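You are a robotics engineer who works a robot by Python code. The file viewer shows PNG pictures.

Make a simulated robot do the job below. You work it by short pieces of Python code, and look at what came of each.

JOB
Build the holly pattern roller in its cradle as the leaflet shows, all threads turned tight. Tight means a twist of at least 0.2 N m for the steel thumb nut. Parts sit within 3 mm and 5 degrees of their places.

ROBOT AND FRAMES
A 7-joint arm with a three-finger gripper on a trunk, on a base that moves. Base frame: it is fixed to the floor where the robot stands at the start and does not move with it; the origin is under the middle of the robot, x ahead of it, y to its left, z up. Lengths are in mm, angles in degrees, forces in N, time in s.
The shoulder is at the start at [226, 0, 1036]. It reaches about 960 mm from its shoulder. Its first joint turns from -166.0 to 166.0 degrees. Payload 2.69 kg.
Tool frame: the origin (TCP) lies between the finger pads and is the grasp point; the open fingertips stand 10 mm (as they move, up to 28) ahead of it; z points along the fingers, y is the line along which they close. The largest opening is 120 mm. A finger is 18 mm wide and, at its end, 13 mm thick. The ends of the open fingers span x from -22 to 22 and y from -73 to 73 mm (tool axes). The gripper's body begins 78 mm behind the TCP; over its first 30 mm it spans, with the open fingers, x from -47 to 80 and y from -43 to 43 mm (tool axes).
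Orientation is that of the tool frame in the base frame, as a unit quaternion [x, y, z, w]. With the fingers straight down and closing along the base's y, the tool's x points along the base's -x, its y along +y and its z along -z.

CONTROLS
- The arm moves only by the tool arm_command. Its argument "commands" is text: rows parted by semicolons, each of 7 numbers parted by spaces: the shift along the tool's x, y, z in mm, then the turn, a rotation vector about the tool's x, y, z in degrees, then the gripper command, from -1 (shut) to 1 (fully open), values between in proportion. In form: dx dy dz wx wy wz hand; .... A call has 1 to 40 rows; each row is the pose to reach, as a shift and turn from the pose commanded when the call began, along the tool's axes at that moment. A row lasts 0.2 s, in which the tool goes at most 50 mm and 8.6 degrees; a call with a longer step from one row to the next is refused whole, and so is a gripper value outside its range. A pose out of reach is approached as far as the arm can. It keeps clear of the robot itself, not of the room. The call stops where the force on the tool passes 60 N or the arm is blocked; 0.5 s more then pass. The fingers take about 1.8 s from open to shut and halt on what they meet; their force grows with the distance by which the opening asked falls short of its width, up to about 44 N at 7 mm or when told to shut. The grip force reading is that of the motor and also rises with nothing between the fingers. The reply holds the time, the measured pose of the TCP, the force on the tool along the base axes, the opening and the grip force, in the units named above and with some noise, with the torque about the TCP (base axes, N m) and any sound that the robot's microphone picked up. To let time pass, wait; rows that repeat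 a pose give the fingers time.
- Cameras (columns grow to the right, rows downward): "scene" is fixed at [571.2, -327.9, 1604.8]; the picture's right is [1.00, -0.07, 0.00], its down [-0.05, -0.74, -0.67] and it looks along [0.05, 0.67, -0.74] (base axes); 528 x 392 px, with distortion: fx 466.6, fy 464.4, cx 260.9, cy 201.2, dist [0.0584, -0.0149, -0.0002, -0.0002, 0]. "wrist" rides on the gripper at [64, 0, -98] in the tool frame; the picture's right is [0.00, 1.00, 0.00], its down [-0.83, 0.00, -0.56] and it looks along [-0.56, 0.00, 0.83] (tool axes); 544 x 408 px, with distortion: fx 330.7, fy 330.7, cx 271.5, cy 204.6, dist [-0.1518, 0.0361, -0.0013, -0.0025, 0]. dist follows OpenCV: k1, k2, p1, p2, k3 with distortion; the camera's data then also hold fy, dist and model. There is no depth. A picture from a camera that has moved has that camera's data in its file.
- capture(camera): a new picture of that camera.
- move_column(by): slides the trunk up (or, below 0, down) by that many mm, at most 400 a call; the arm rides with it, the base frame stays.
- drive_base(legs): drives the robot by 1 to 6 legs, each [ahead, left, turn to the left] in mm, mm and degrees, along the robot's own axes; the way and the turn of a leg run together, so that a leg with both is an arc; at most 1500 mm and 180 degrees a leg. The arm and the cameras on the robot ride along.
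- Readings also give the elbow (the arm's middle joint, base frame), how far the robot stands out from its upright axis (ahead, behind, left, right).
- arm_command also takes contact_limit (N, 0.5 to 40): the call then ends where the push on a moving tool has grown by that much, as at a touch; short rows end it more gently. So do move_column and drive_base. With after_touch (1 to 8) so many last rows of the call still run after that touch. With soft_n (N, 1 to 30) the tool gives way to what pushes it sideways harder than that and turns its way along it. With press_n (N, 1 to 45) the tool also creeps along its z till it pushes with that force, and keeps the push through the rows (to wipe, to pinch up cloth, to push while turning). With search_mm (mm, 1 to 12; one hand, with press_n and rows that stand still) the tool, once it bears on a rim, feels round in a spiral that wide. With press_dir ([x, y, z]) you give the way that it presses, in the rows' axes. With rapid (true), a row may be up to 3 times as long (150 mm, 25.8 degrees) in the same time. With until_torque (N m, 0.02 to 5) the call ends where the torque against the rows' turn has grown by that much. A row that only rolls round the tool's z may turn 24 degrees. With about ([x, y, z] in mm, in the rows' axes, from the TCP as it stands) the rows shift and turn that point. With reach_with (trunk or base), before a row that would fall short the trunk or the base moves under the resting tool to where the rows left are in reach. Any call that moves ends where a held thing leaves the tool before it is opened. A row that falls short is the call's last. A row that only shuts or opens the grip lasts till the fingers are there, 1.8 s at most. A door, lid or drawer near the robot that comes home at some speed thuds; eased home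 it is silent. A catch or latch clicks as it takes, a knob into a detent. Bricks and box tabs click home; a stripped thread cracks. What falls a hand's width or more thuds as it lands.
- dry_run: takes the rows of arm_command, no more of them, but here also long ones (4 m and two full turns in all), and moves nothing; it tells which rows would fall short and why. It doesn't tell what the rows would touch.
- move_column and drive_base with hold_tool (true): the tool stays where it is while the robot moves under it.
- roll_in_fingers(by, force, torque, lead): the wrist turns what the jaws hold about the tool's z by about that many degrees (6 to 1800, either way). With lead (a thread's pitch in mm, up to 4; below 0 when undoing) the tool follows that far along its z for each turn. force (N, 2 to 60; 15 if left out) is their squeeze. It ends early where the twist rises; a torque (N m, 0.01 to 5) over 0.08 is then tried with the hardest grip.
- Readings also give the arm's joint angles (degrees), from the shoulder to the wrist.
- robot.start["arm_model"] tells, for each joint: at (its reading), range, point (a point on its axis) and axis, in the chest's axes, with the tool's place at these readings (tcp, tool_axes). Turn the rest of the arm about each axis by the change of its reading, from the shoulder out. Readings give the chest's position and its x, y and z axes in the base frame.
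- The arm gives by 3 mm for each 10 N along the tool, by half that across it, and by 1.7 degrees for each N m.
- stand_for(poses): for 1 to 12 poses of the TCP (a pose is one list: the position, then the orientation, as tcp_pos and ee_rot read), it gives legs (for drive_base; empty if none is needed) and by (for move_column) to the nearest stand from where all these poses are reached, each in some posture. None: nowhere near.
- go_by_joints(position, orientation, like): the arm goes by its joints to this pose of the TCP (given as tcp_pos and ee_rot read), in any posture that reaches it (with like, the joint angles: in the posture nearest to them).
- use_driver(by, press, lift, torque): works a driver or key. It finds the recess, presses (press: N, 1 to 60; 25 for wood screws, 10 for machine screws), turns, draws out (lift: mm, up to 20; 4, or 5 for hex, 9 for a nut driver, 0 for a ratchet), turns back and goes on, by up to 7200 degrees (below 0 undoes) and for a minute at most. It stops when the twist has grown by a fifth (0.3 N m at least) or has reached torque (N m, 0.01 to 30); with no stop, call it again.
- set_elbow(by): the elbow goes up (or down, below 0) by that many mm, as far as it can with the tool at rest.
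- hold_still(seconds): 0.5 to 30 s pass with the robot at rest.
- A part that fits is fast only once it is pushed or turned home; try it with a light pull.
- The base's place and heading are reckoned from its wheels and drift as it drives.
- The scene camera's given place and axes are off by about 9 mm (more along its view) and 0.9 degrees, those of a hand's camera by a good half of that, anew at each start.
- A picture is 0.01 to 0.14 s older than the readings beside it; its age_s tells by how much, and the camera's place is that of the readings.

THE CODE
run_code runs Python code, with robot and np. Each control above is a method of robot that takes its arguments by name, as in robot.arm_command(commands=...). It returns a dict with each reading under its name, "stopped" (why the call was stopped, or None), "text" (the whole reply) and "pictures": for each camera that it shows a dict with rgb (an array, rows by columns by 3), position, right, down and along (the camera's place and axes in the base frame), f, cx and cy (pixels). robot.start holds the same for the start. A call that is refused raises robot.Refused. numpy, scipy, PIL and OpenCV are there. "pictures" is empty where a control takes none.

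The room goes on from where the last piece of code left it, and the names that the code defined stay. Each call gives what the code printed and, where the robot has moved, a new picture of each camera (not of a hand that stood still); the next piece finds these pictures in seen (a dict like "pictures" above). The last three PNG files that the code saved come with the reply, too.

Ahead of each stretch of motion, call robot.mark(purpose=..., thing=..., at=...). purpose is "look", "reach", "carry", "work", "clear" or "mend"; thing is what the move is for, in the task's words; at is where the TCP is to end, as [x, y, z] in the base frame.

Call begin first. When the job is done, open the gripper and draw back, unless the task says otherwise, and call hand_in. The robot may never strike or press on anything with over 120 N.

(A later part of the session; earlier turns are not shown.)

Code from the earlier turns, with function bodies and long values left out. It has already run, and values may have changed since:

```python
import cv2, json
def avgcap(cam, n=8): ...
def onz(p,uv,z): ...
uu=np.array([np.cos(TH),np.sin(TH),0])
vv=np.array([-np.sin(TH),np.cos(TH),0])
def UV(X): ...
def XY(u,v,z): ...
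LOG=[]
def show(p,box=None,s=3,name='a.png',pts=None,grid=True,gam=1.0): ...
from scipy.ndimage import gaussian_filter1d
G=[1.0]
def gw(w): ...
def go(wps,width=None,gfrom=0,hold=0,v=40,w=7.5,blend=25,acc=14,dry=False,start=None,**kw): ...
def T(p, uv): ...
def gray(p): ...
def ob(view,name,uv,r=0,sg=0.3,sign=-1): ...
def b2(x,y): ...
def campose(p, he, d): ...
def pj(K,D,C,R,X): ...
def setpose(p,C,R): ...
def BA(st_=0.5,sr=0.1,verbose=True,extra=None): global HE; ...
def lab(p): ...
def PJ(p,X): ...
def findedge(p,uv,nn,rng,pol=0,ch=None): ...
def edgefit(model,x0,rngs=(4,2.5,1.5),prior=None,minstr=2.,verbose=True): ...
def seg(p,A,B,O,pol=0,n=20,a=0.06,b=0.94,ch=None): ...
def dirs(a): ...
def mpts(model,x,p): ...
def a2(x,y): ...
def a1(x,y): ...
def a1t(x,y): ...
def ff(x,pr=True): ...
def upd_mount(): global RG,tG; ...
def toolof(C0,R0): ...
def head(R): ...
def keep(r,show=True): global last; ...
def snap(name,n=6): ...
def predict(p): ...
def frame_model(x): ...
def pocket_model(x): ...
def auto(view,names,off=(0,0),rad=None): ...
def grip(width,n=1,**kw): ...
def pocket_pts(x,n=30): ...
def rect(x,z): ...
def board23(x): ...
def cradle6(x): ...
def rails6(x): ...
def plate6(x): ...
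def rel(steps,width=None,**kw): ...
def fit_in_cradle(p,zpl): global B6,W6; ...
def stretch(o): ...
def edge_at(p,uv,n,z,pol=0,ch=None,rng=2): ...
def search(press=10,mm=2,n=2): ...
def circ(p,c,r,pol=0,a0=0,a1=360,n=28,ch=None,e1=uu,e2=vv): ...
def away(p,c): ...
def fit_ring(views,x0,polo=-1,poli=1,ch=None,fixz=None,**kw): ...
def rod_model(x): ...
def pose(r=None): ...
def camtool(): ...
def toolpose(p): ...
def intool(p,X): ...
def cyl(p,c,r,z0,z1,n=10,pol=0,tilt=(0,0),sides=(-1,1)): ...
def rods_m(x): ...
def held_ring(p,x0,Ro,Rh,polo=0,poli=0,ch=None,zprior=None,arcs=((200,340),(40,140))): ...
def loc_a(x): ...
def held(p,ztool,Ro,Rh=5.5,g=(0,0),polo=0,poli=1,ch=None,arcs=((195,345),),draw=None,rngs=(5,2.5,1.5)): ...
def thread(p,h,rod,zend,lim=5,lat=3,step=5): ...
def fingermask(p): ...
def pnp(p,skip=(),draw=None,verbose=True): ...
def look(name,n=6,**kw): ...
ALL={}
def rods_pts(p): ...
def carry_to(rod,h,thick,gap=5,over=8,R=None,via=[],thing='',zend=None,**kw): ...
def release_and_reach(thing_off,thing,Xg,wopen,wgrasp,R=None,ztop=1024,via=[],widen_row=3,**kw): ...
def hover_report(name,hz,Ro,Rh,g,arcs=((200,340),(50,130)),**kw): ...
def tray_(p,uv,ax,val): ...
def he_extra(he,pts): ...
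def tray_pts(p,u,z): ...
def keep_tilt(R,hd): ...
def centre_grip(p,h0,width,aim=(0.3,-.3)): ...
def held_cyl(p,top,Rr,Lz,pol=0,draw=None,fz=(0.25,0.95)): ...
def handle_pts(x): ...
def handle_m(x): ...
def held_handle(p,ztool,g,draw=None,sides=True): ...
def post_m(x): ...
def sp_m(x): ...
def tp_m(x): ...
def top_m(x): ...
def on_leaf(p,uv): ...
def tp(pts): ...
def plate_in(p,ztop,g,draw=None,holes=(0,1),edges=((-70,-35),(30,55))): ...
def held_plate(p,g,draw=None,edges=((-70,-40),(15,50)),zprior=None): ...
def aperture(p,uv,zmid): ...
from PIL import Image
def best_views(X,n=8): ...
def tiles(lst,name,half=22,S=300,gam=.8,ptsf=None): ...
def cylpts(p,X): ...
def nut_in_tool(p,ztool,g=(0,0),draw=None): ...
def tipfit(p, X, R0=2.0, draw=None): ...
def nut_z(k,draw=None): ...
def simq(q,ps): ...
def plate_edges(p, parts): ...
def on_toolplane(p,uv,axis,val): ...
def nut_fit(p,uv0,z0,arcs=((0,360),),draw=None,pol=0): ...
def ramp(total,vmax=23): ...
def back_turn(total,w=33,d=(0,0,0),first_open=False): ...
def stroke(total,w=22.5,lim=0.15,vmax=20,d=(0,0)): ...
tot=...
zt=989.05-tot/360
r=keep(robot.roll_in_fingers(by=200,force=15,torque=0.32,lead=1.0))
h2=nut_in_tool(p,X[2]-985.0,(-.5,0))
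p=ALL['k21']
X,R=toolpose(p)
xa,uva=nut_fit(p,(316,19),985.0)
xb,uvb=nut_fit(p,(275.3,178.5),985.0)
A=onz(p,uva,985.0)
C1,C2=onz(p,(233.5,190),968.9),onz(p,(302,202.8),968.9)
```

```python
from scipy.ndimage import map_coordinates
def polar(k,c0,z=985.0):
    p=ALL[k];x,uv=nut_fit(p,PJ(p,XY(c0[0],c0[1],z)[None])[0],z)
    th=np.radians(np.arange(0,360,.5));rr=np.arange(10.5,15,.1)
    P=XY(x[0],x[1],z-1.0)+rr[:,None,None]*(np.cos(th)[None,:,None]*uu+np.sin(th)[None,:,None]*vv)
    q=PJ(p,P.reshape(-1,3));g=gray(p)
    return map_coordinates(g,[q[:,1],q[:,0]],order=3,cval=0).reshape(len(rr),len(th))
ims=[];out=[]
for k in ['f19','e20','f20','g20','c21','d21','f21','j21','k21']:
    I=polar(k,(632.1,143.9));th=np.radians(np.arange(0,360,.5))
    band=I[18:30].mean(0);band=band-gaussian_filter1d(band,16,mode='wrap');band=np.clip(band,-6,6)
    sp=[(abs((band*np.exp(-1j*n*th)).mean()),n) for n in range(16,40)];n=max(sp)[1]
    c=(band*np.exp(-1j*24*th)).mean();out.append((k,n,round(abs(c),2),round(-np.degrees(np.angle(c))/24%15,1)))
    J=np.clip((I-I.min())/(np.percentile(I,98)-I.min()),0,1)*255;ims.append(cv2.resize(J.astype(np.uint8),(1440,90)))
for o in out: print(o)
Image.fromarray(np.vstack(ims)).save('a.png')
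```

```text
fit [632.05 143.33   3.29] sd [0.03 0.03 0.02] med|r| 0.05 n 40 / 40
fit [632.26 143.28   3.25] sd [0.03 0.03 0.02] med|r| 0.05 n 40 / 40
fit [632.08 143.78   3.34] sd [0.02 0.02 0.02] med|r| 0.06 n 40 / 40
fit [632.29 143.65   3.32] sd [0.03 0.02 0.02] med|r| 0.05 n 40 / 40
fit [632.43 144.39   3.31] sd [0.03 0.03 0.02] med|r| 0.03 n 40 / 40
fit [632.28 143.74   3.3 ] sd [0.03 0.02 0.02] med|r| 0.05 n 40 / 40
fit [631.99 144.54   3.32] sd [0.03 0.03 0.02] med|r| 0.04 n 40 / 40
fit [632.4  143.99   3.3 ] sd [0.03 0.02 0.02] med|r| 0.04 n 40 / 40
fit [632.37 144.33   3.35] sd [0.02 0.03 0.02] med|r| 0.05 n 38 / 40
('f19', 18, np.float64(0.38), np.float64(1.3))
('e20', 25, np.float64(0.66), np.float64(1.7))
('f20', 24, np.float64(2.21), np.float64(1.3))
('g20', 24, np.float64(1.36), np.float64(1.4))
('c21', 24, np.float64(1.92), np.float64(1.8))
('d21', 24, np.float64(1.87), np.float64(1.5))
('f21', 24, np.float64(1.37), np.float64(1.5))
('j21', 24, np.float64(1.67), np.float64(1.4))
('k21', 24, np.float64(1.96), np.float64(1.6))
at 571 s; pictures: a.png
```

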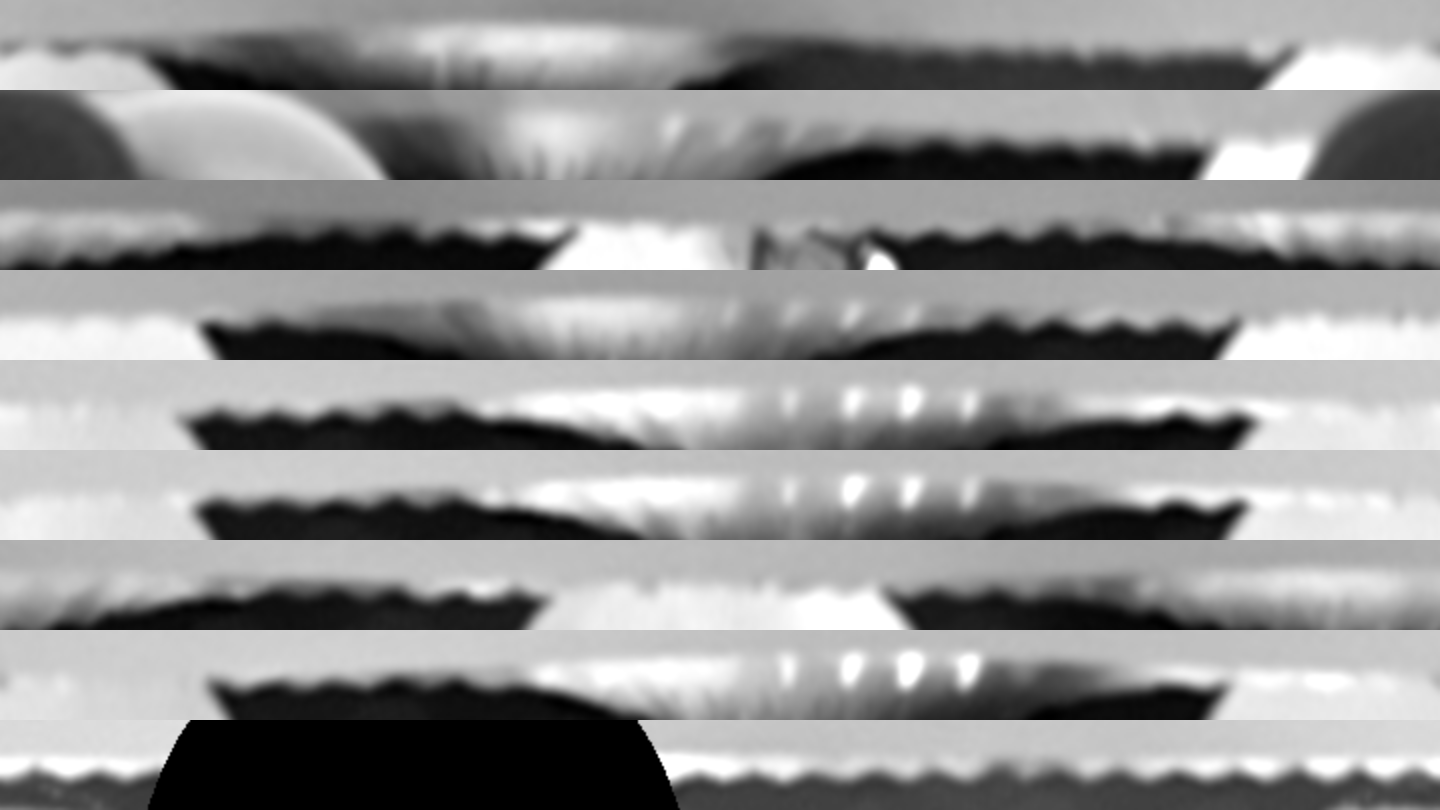

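```python
X,R0=pose();Xe=XY(590,150,1105)
wps=[(np.r_[X[:2],1050],R0),(Xe,R0)]
ps=go(wps,width=90,gfrom=2,v=40,acc=12,blend=30,dry=True)
robot.mark(purpose='clear',thing='holly pattern roller',at=Xe.tolist())
r=go(wps,width=90,gfrom=2,v=40,acc=12,blend=30,hold=2)
p=look('z1');show(p,(150,0,450,330),3,'a.png',gam=.7)
s=avgcap('scene',8);show(s,None,2,'b.png')
```

```text
6 every row is in reach
t 573.9 stop None | uvz [ 591.42  150.1  1104.24] (raw [ 591.6  149.7 1105. ] ) head 122.63 zuv [-0.0069  0.0023 -1.    ] F [-0.2  0.   0.4] T [-0.04 -0.    0.03] w 89.8 0.1
   q [36.0, 117.7, -52.3, 117.8, -46.2, 105.0, -3.2] elbow [ 610. -191. 1223.] trunk [-614.0, -1.0] {"joints allow a turn about the tool's z of": [180.0, -170.0]}
pnp [-0.31 -0.07  0.4 ] [-0.03 -0.01 -0.01] scr1:0.8 sp1:0.1 sp2:0.0 sp3:0.1 sp4:0.1 sp5:0.0 sp7:0.1 sp8:0.2 sp10:0.1 redstar:0.5
at 574 s; pictures: scene, wrist, a.png, b.png
```

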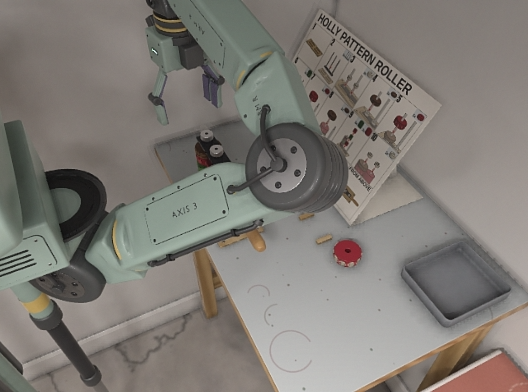

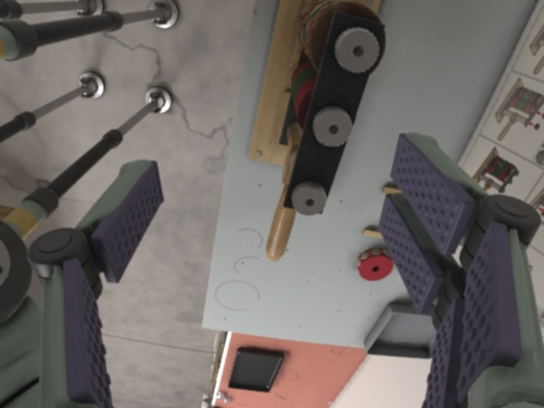

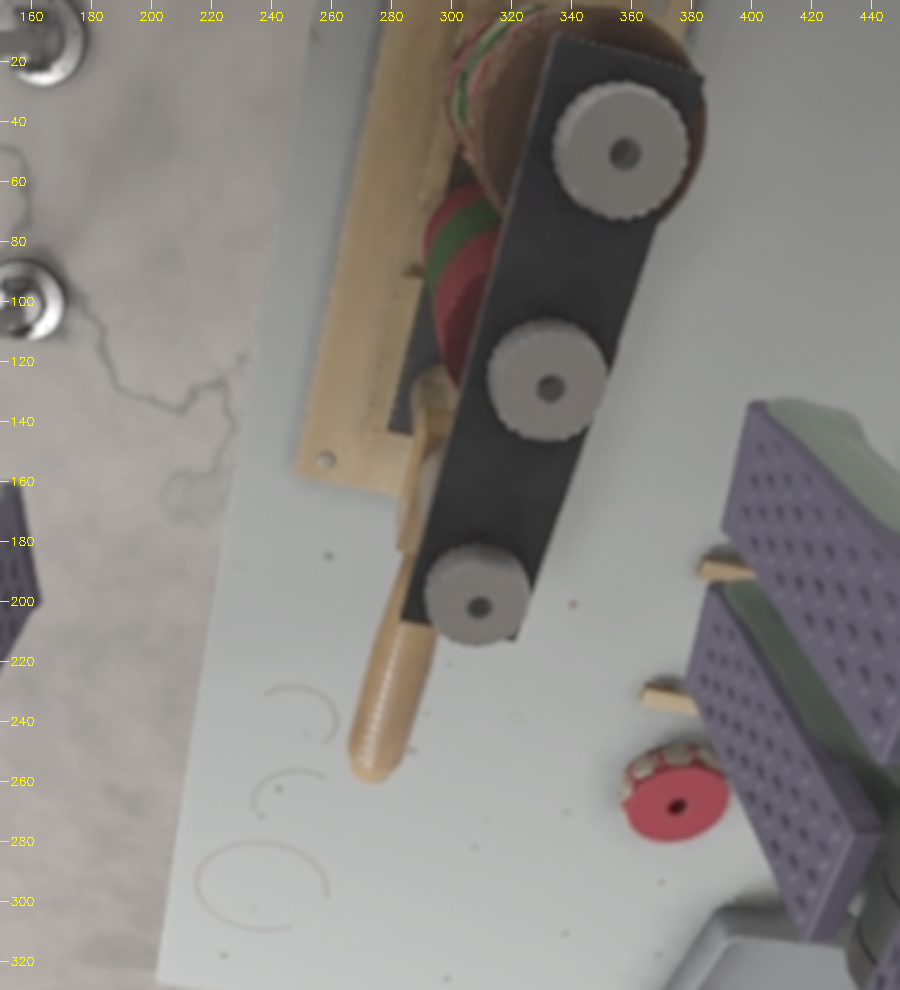

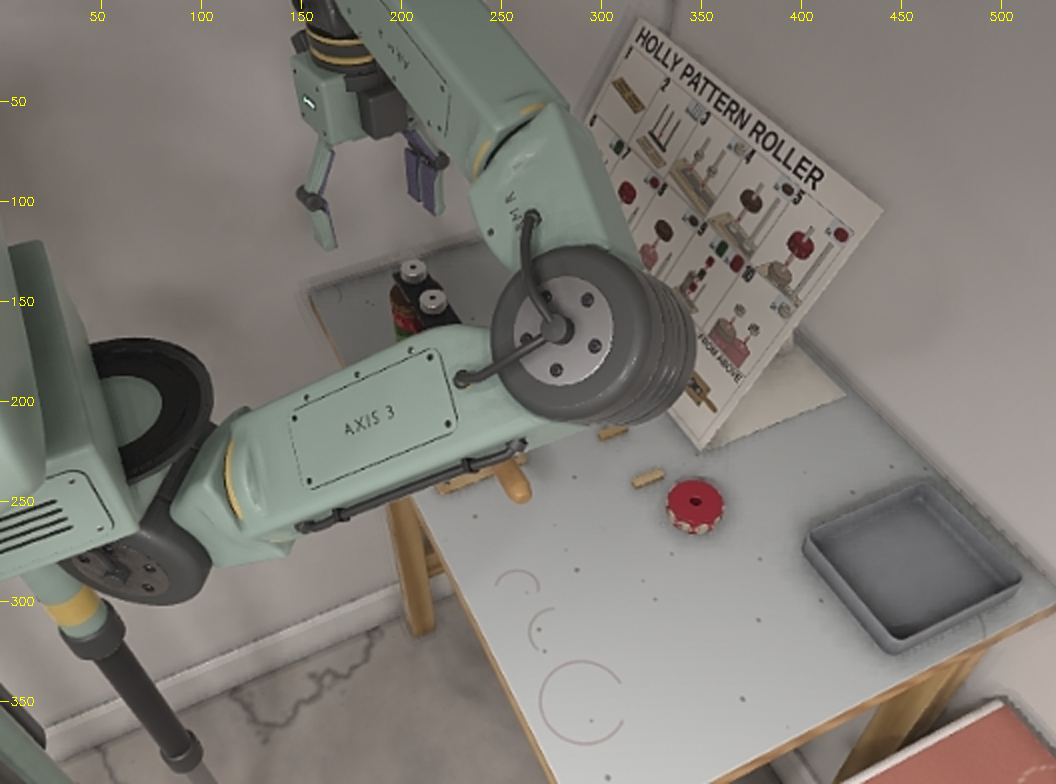

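```python
p=ALL['z1']
for nm,uv,others in [('rod1',(358,51),[('g20',None),('i20',None)]),('rod2',(333,129),[]),('post',(309.3,202),[])]:
    x,u_=nut_fit(p,uv,985.0);print(nm,x.round(2))
a=robot.start['pictures']['scene']['rgb'];b=s['rgb']
Image.fromarray(np.hstack([cv2.resize(np.ascontiguousarray(i[0:392,250:528]).astype(np.uint8),None,fx=2,fy=2,interpolation=cv2.INTER_CUBIC) for i in (a,b)])).save('a.png')
print([ (l['time'],{k:v for k,v in l.items() if 'sound' in k.lower() or 'hear' in k.lower()}) for l in LOG if any('sound' in k.lower() or 'hear' in k.lower() for k in l)])
```

```text
fit [633.21 195.82   3.22] sd [0.04 0.04 0.03] med|r| 0.04 n 40 / 40
rod1 [633.21 195.82   3.22]
fit [632.56 143.72   3.2 ] sd [0.05 0.05 0.03] med|r| 0.04 n 40 / 40
rod2 [632.56 143.72   3.2 ]
fit [631.9   83.63   3.11] sd [0.06 0.06 0.04] med|r| 0.02 n 40 / 40
post [631.9   83.63   3.11]
[]
at 574 s; pictures: a.png
```

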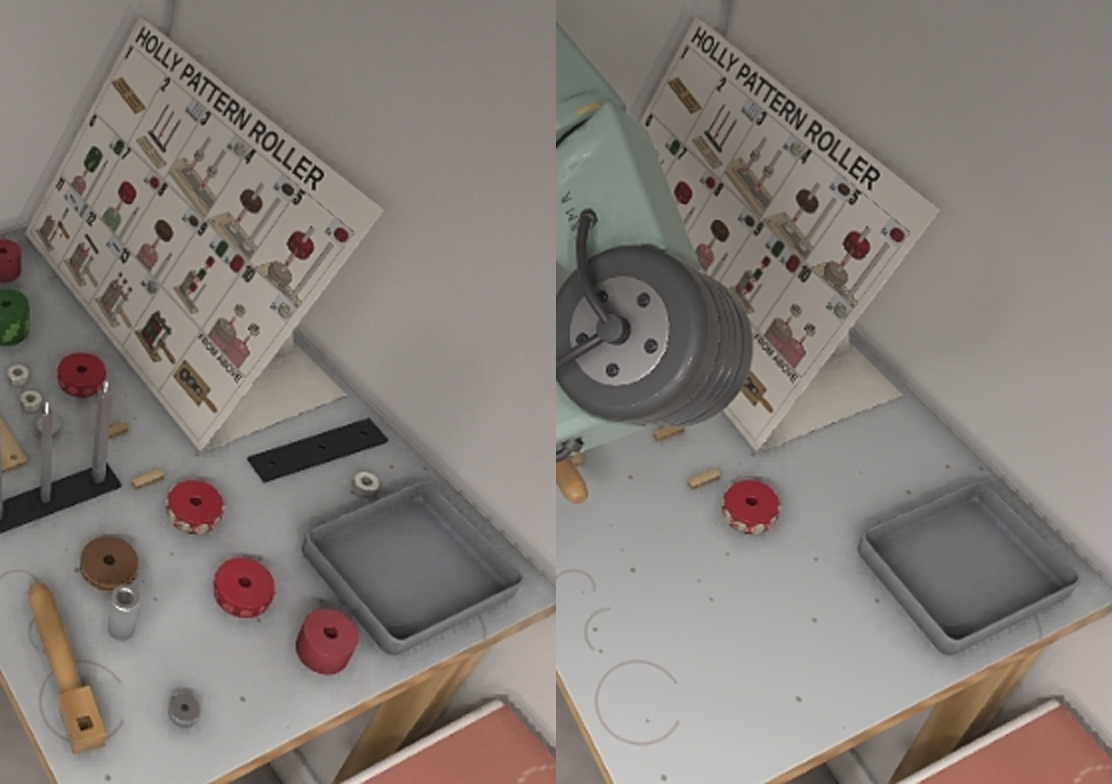

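Request:
hand_in()

```text
Handed in.
```

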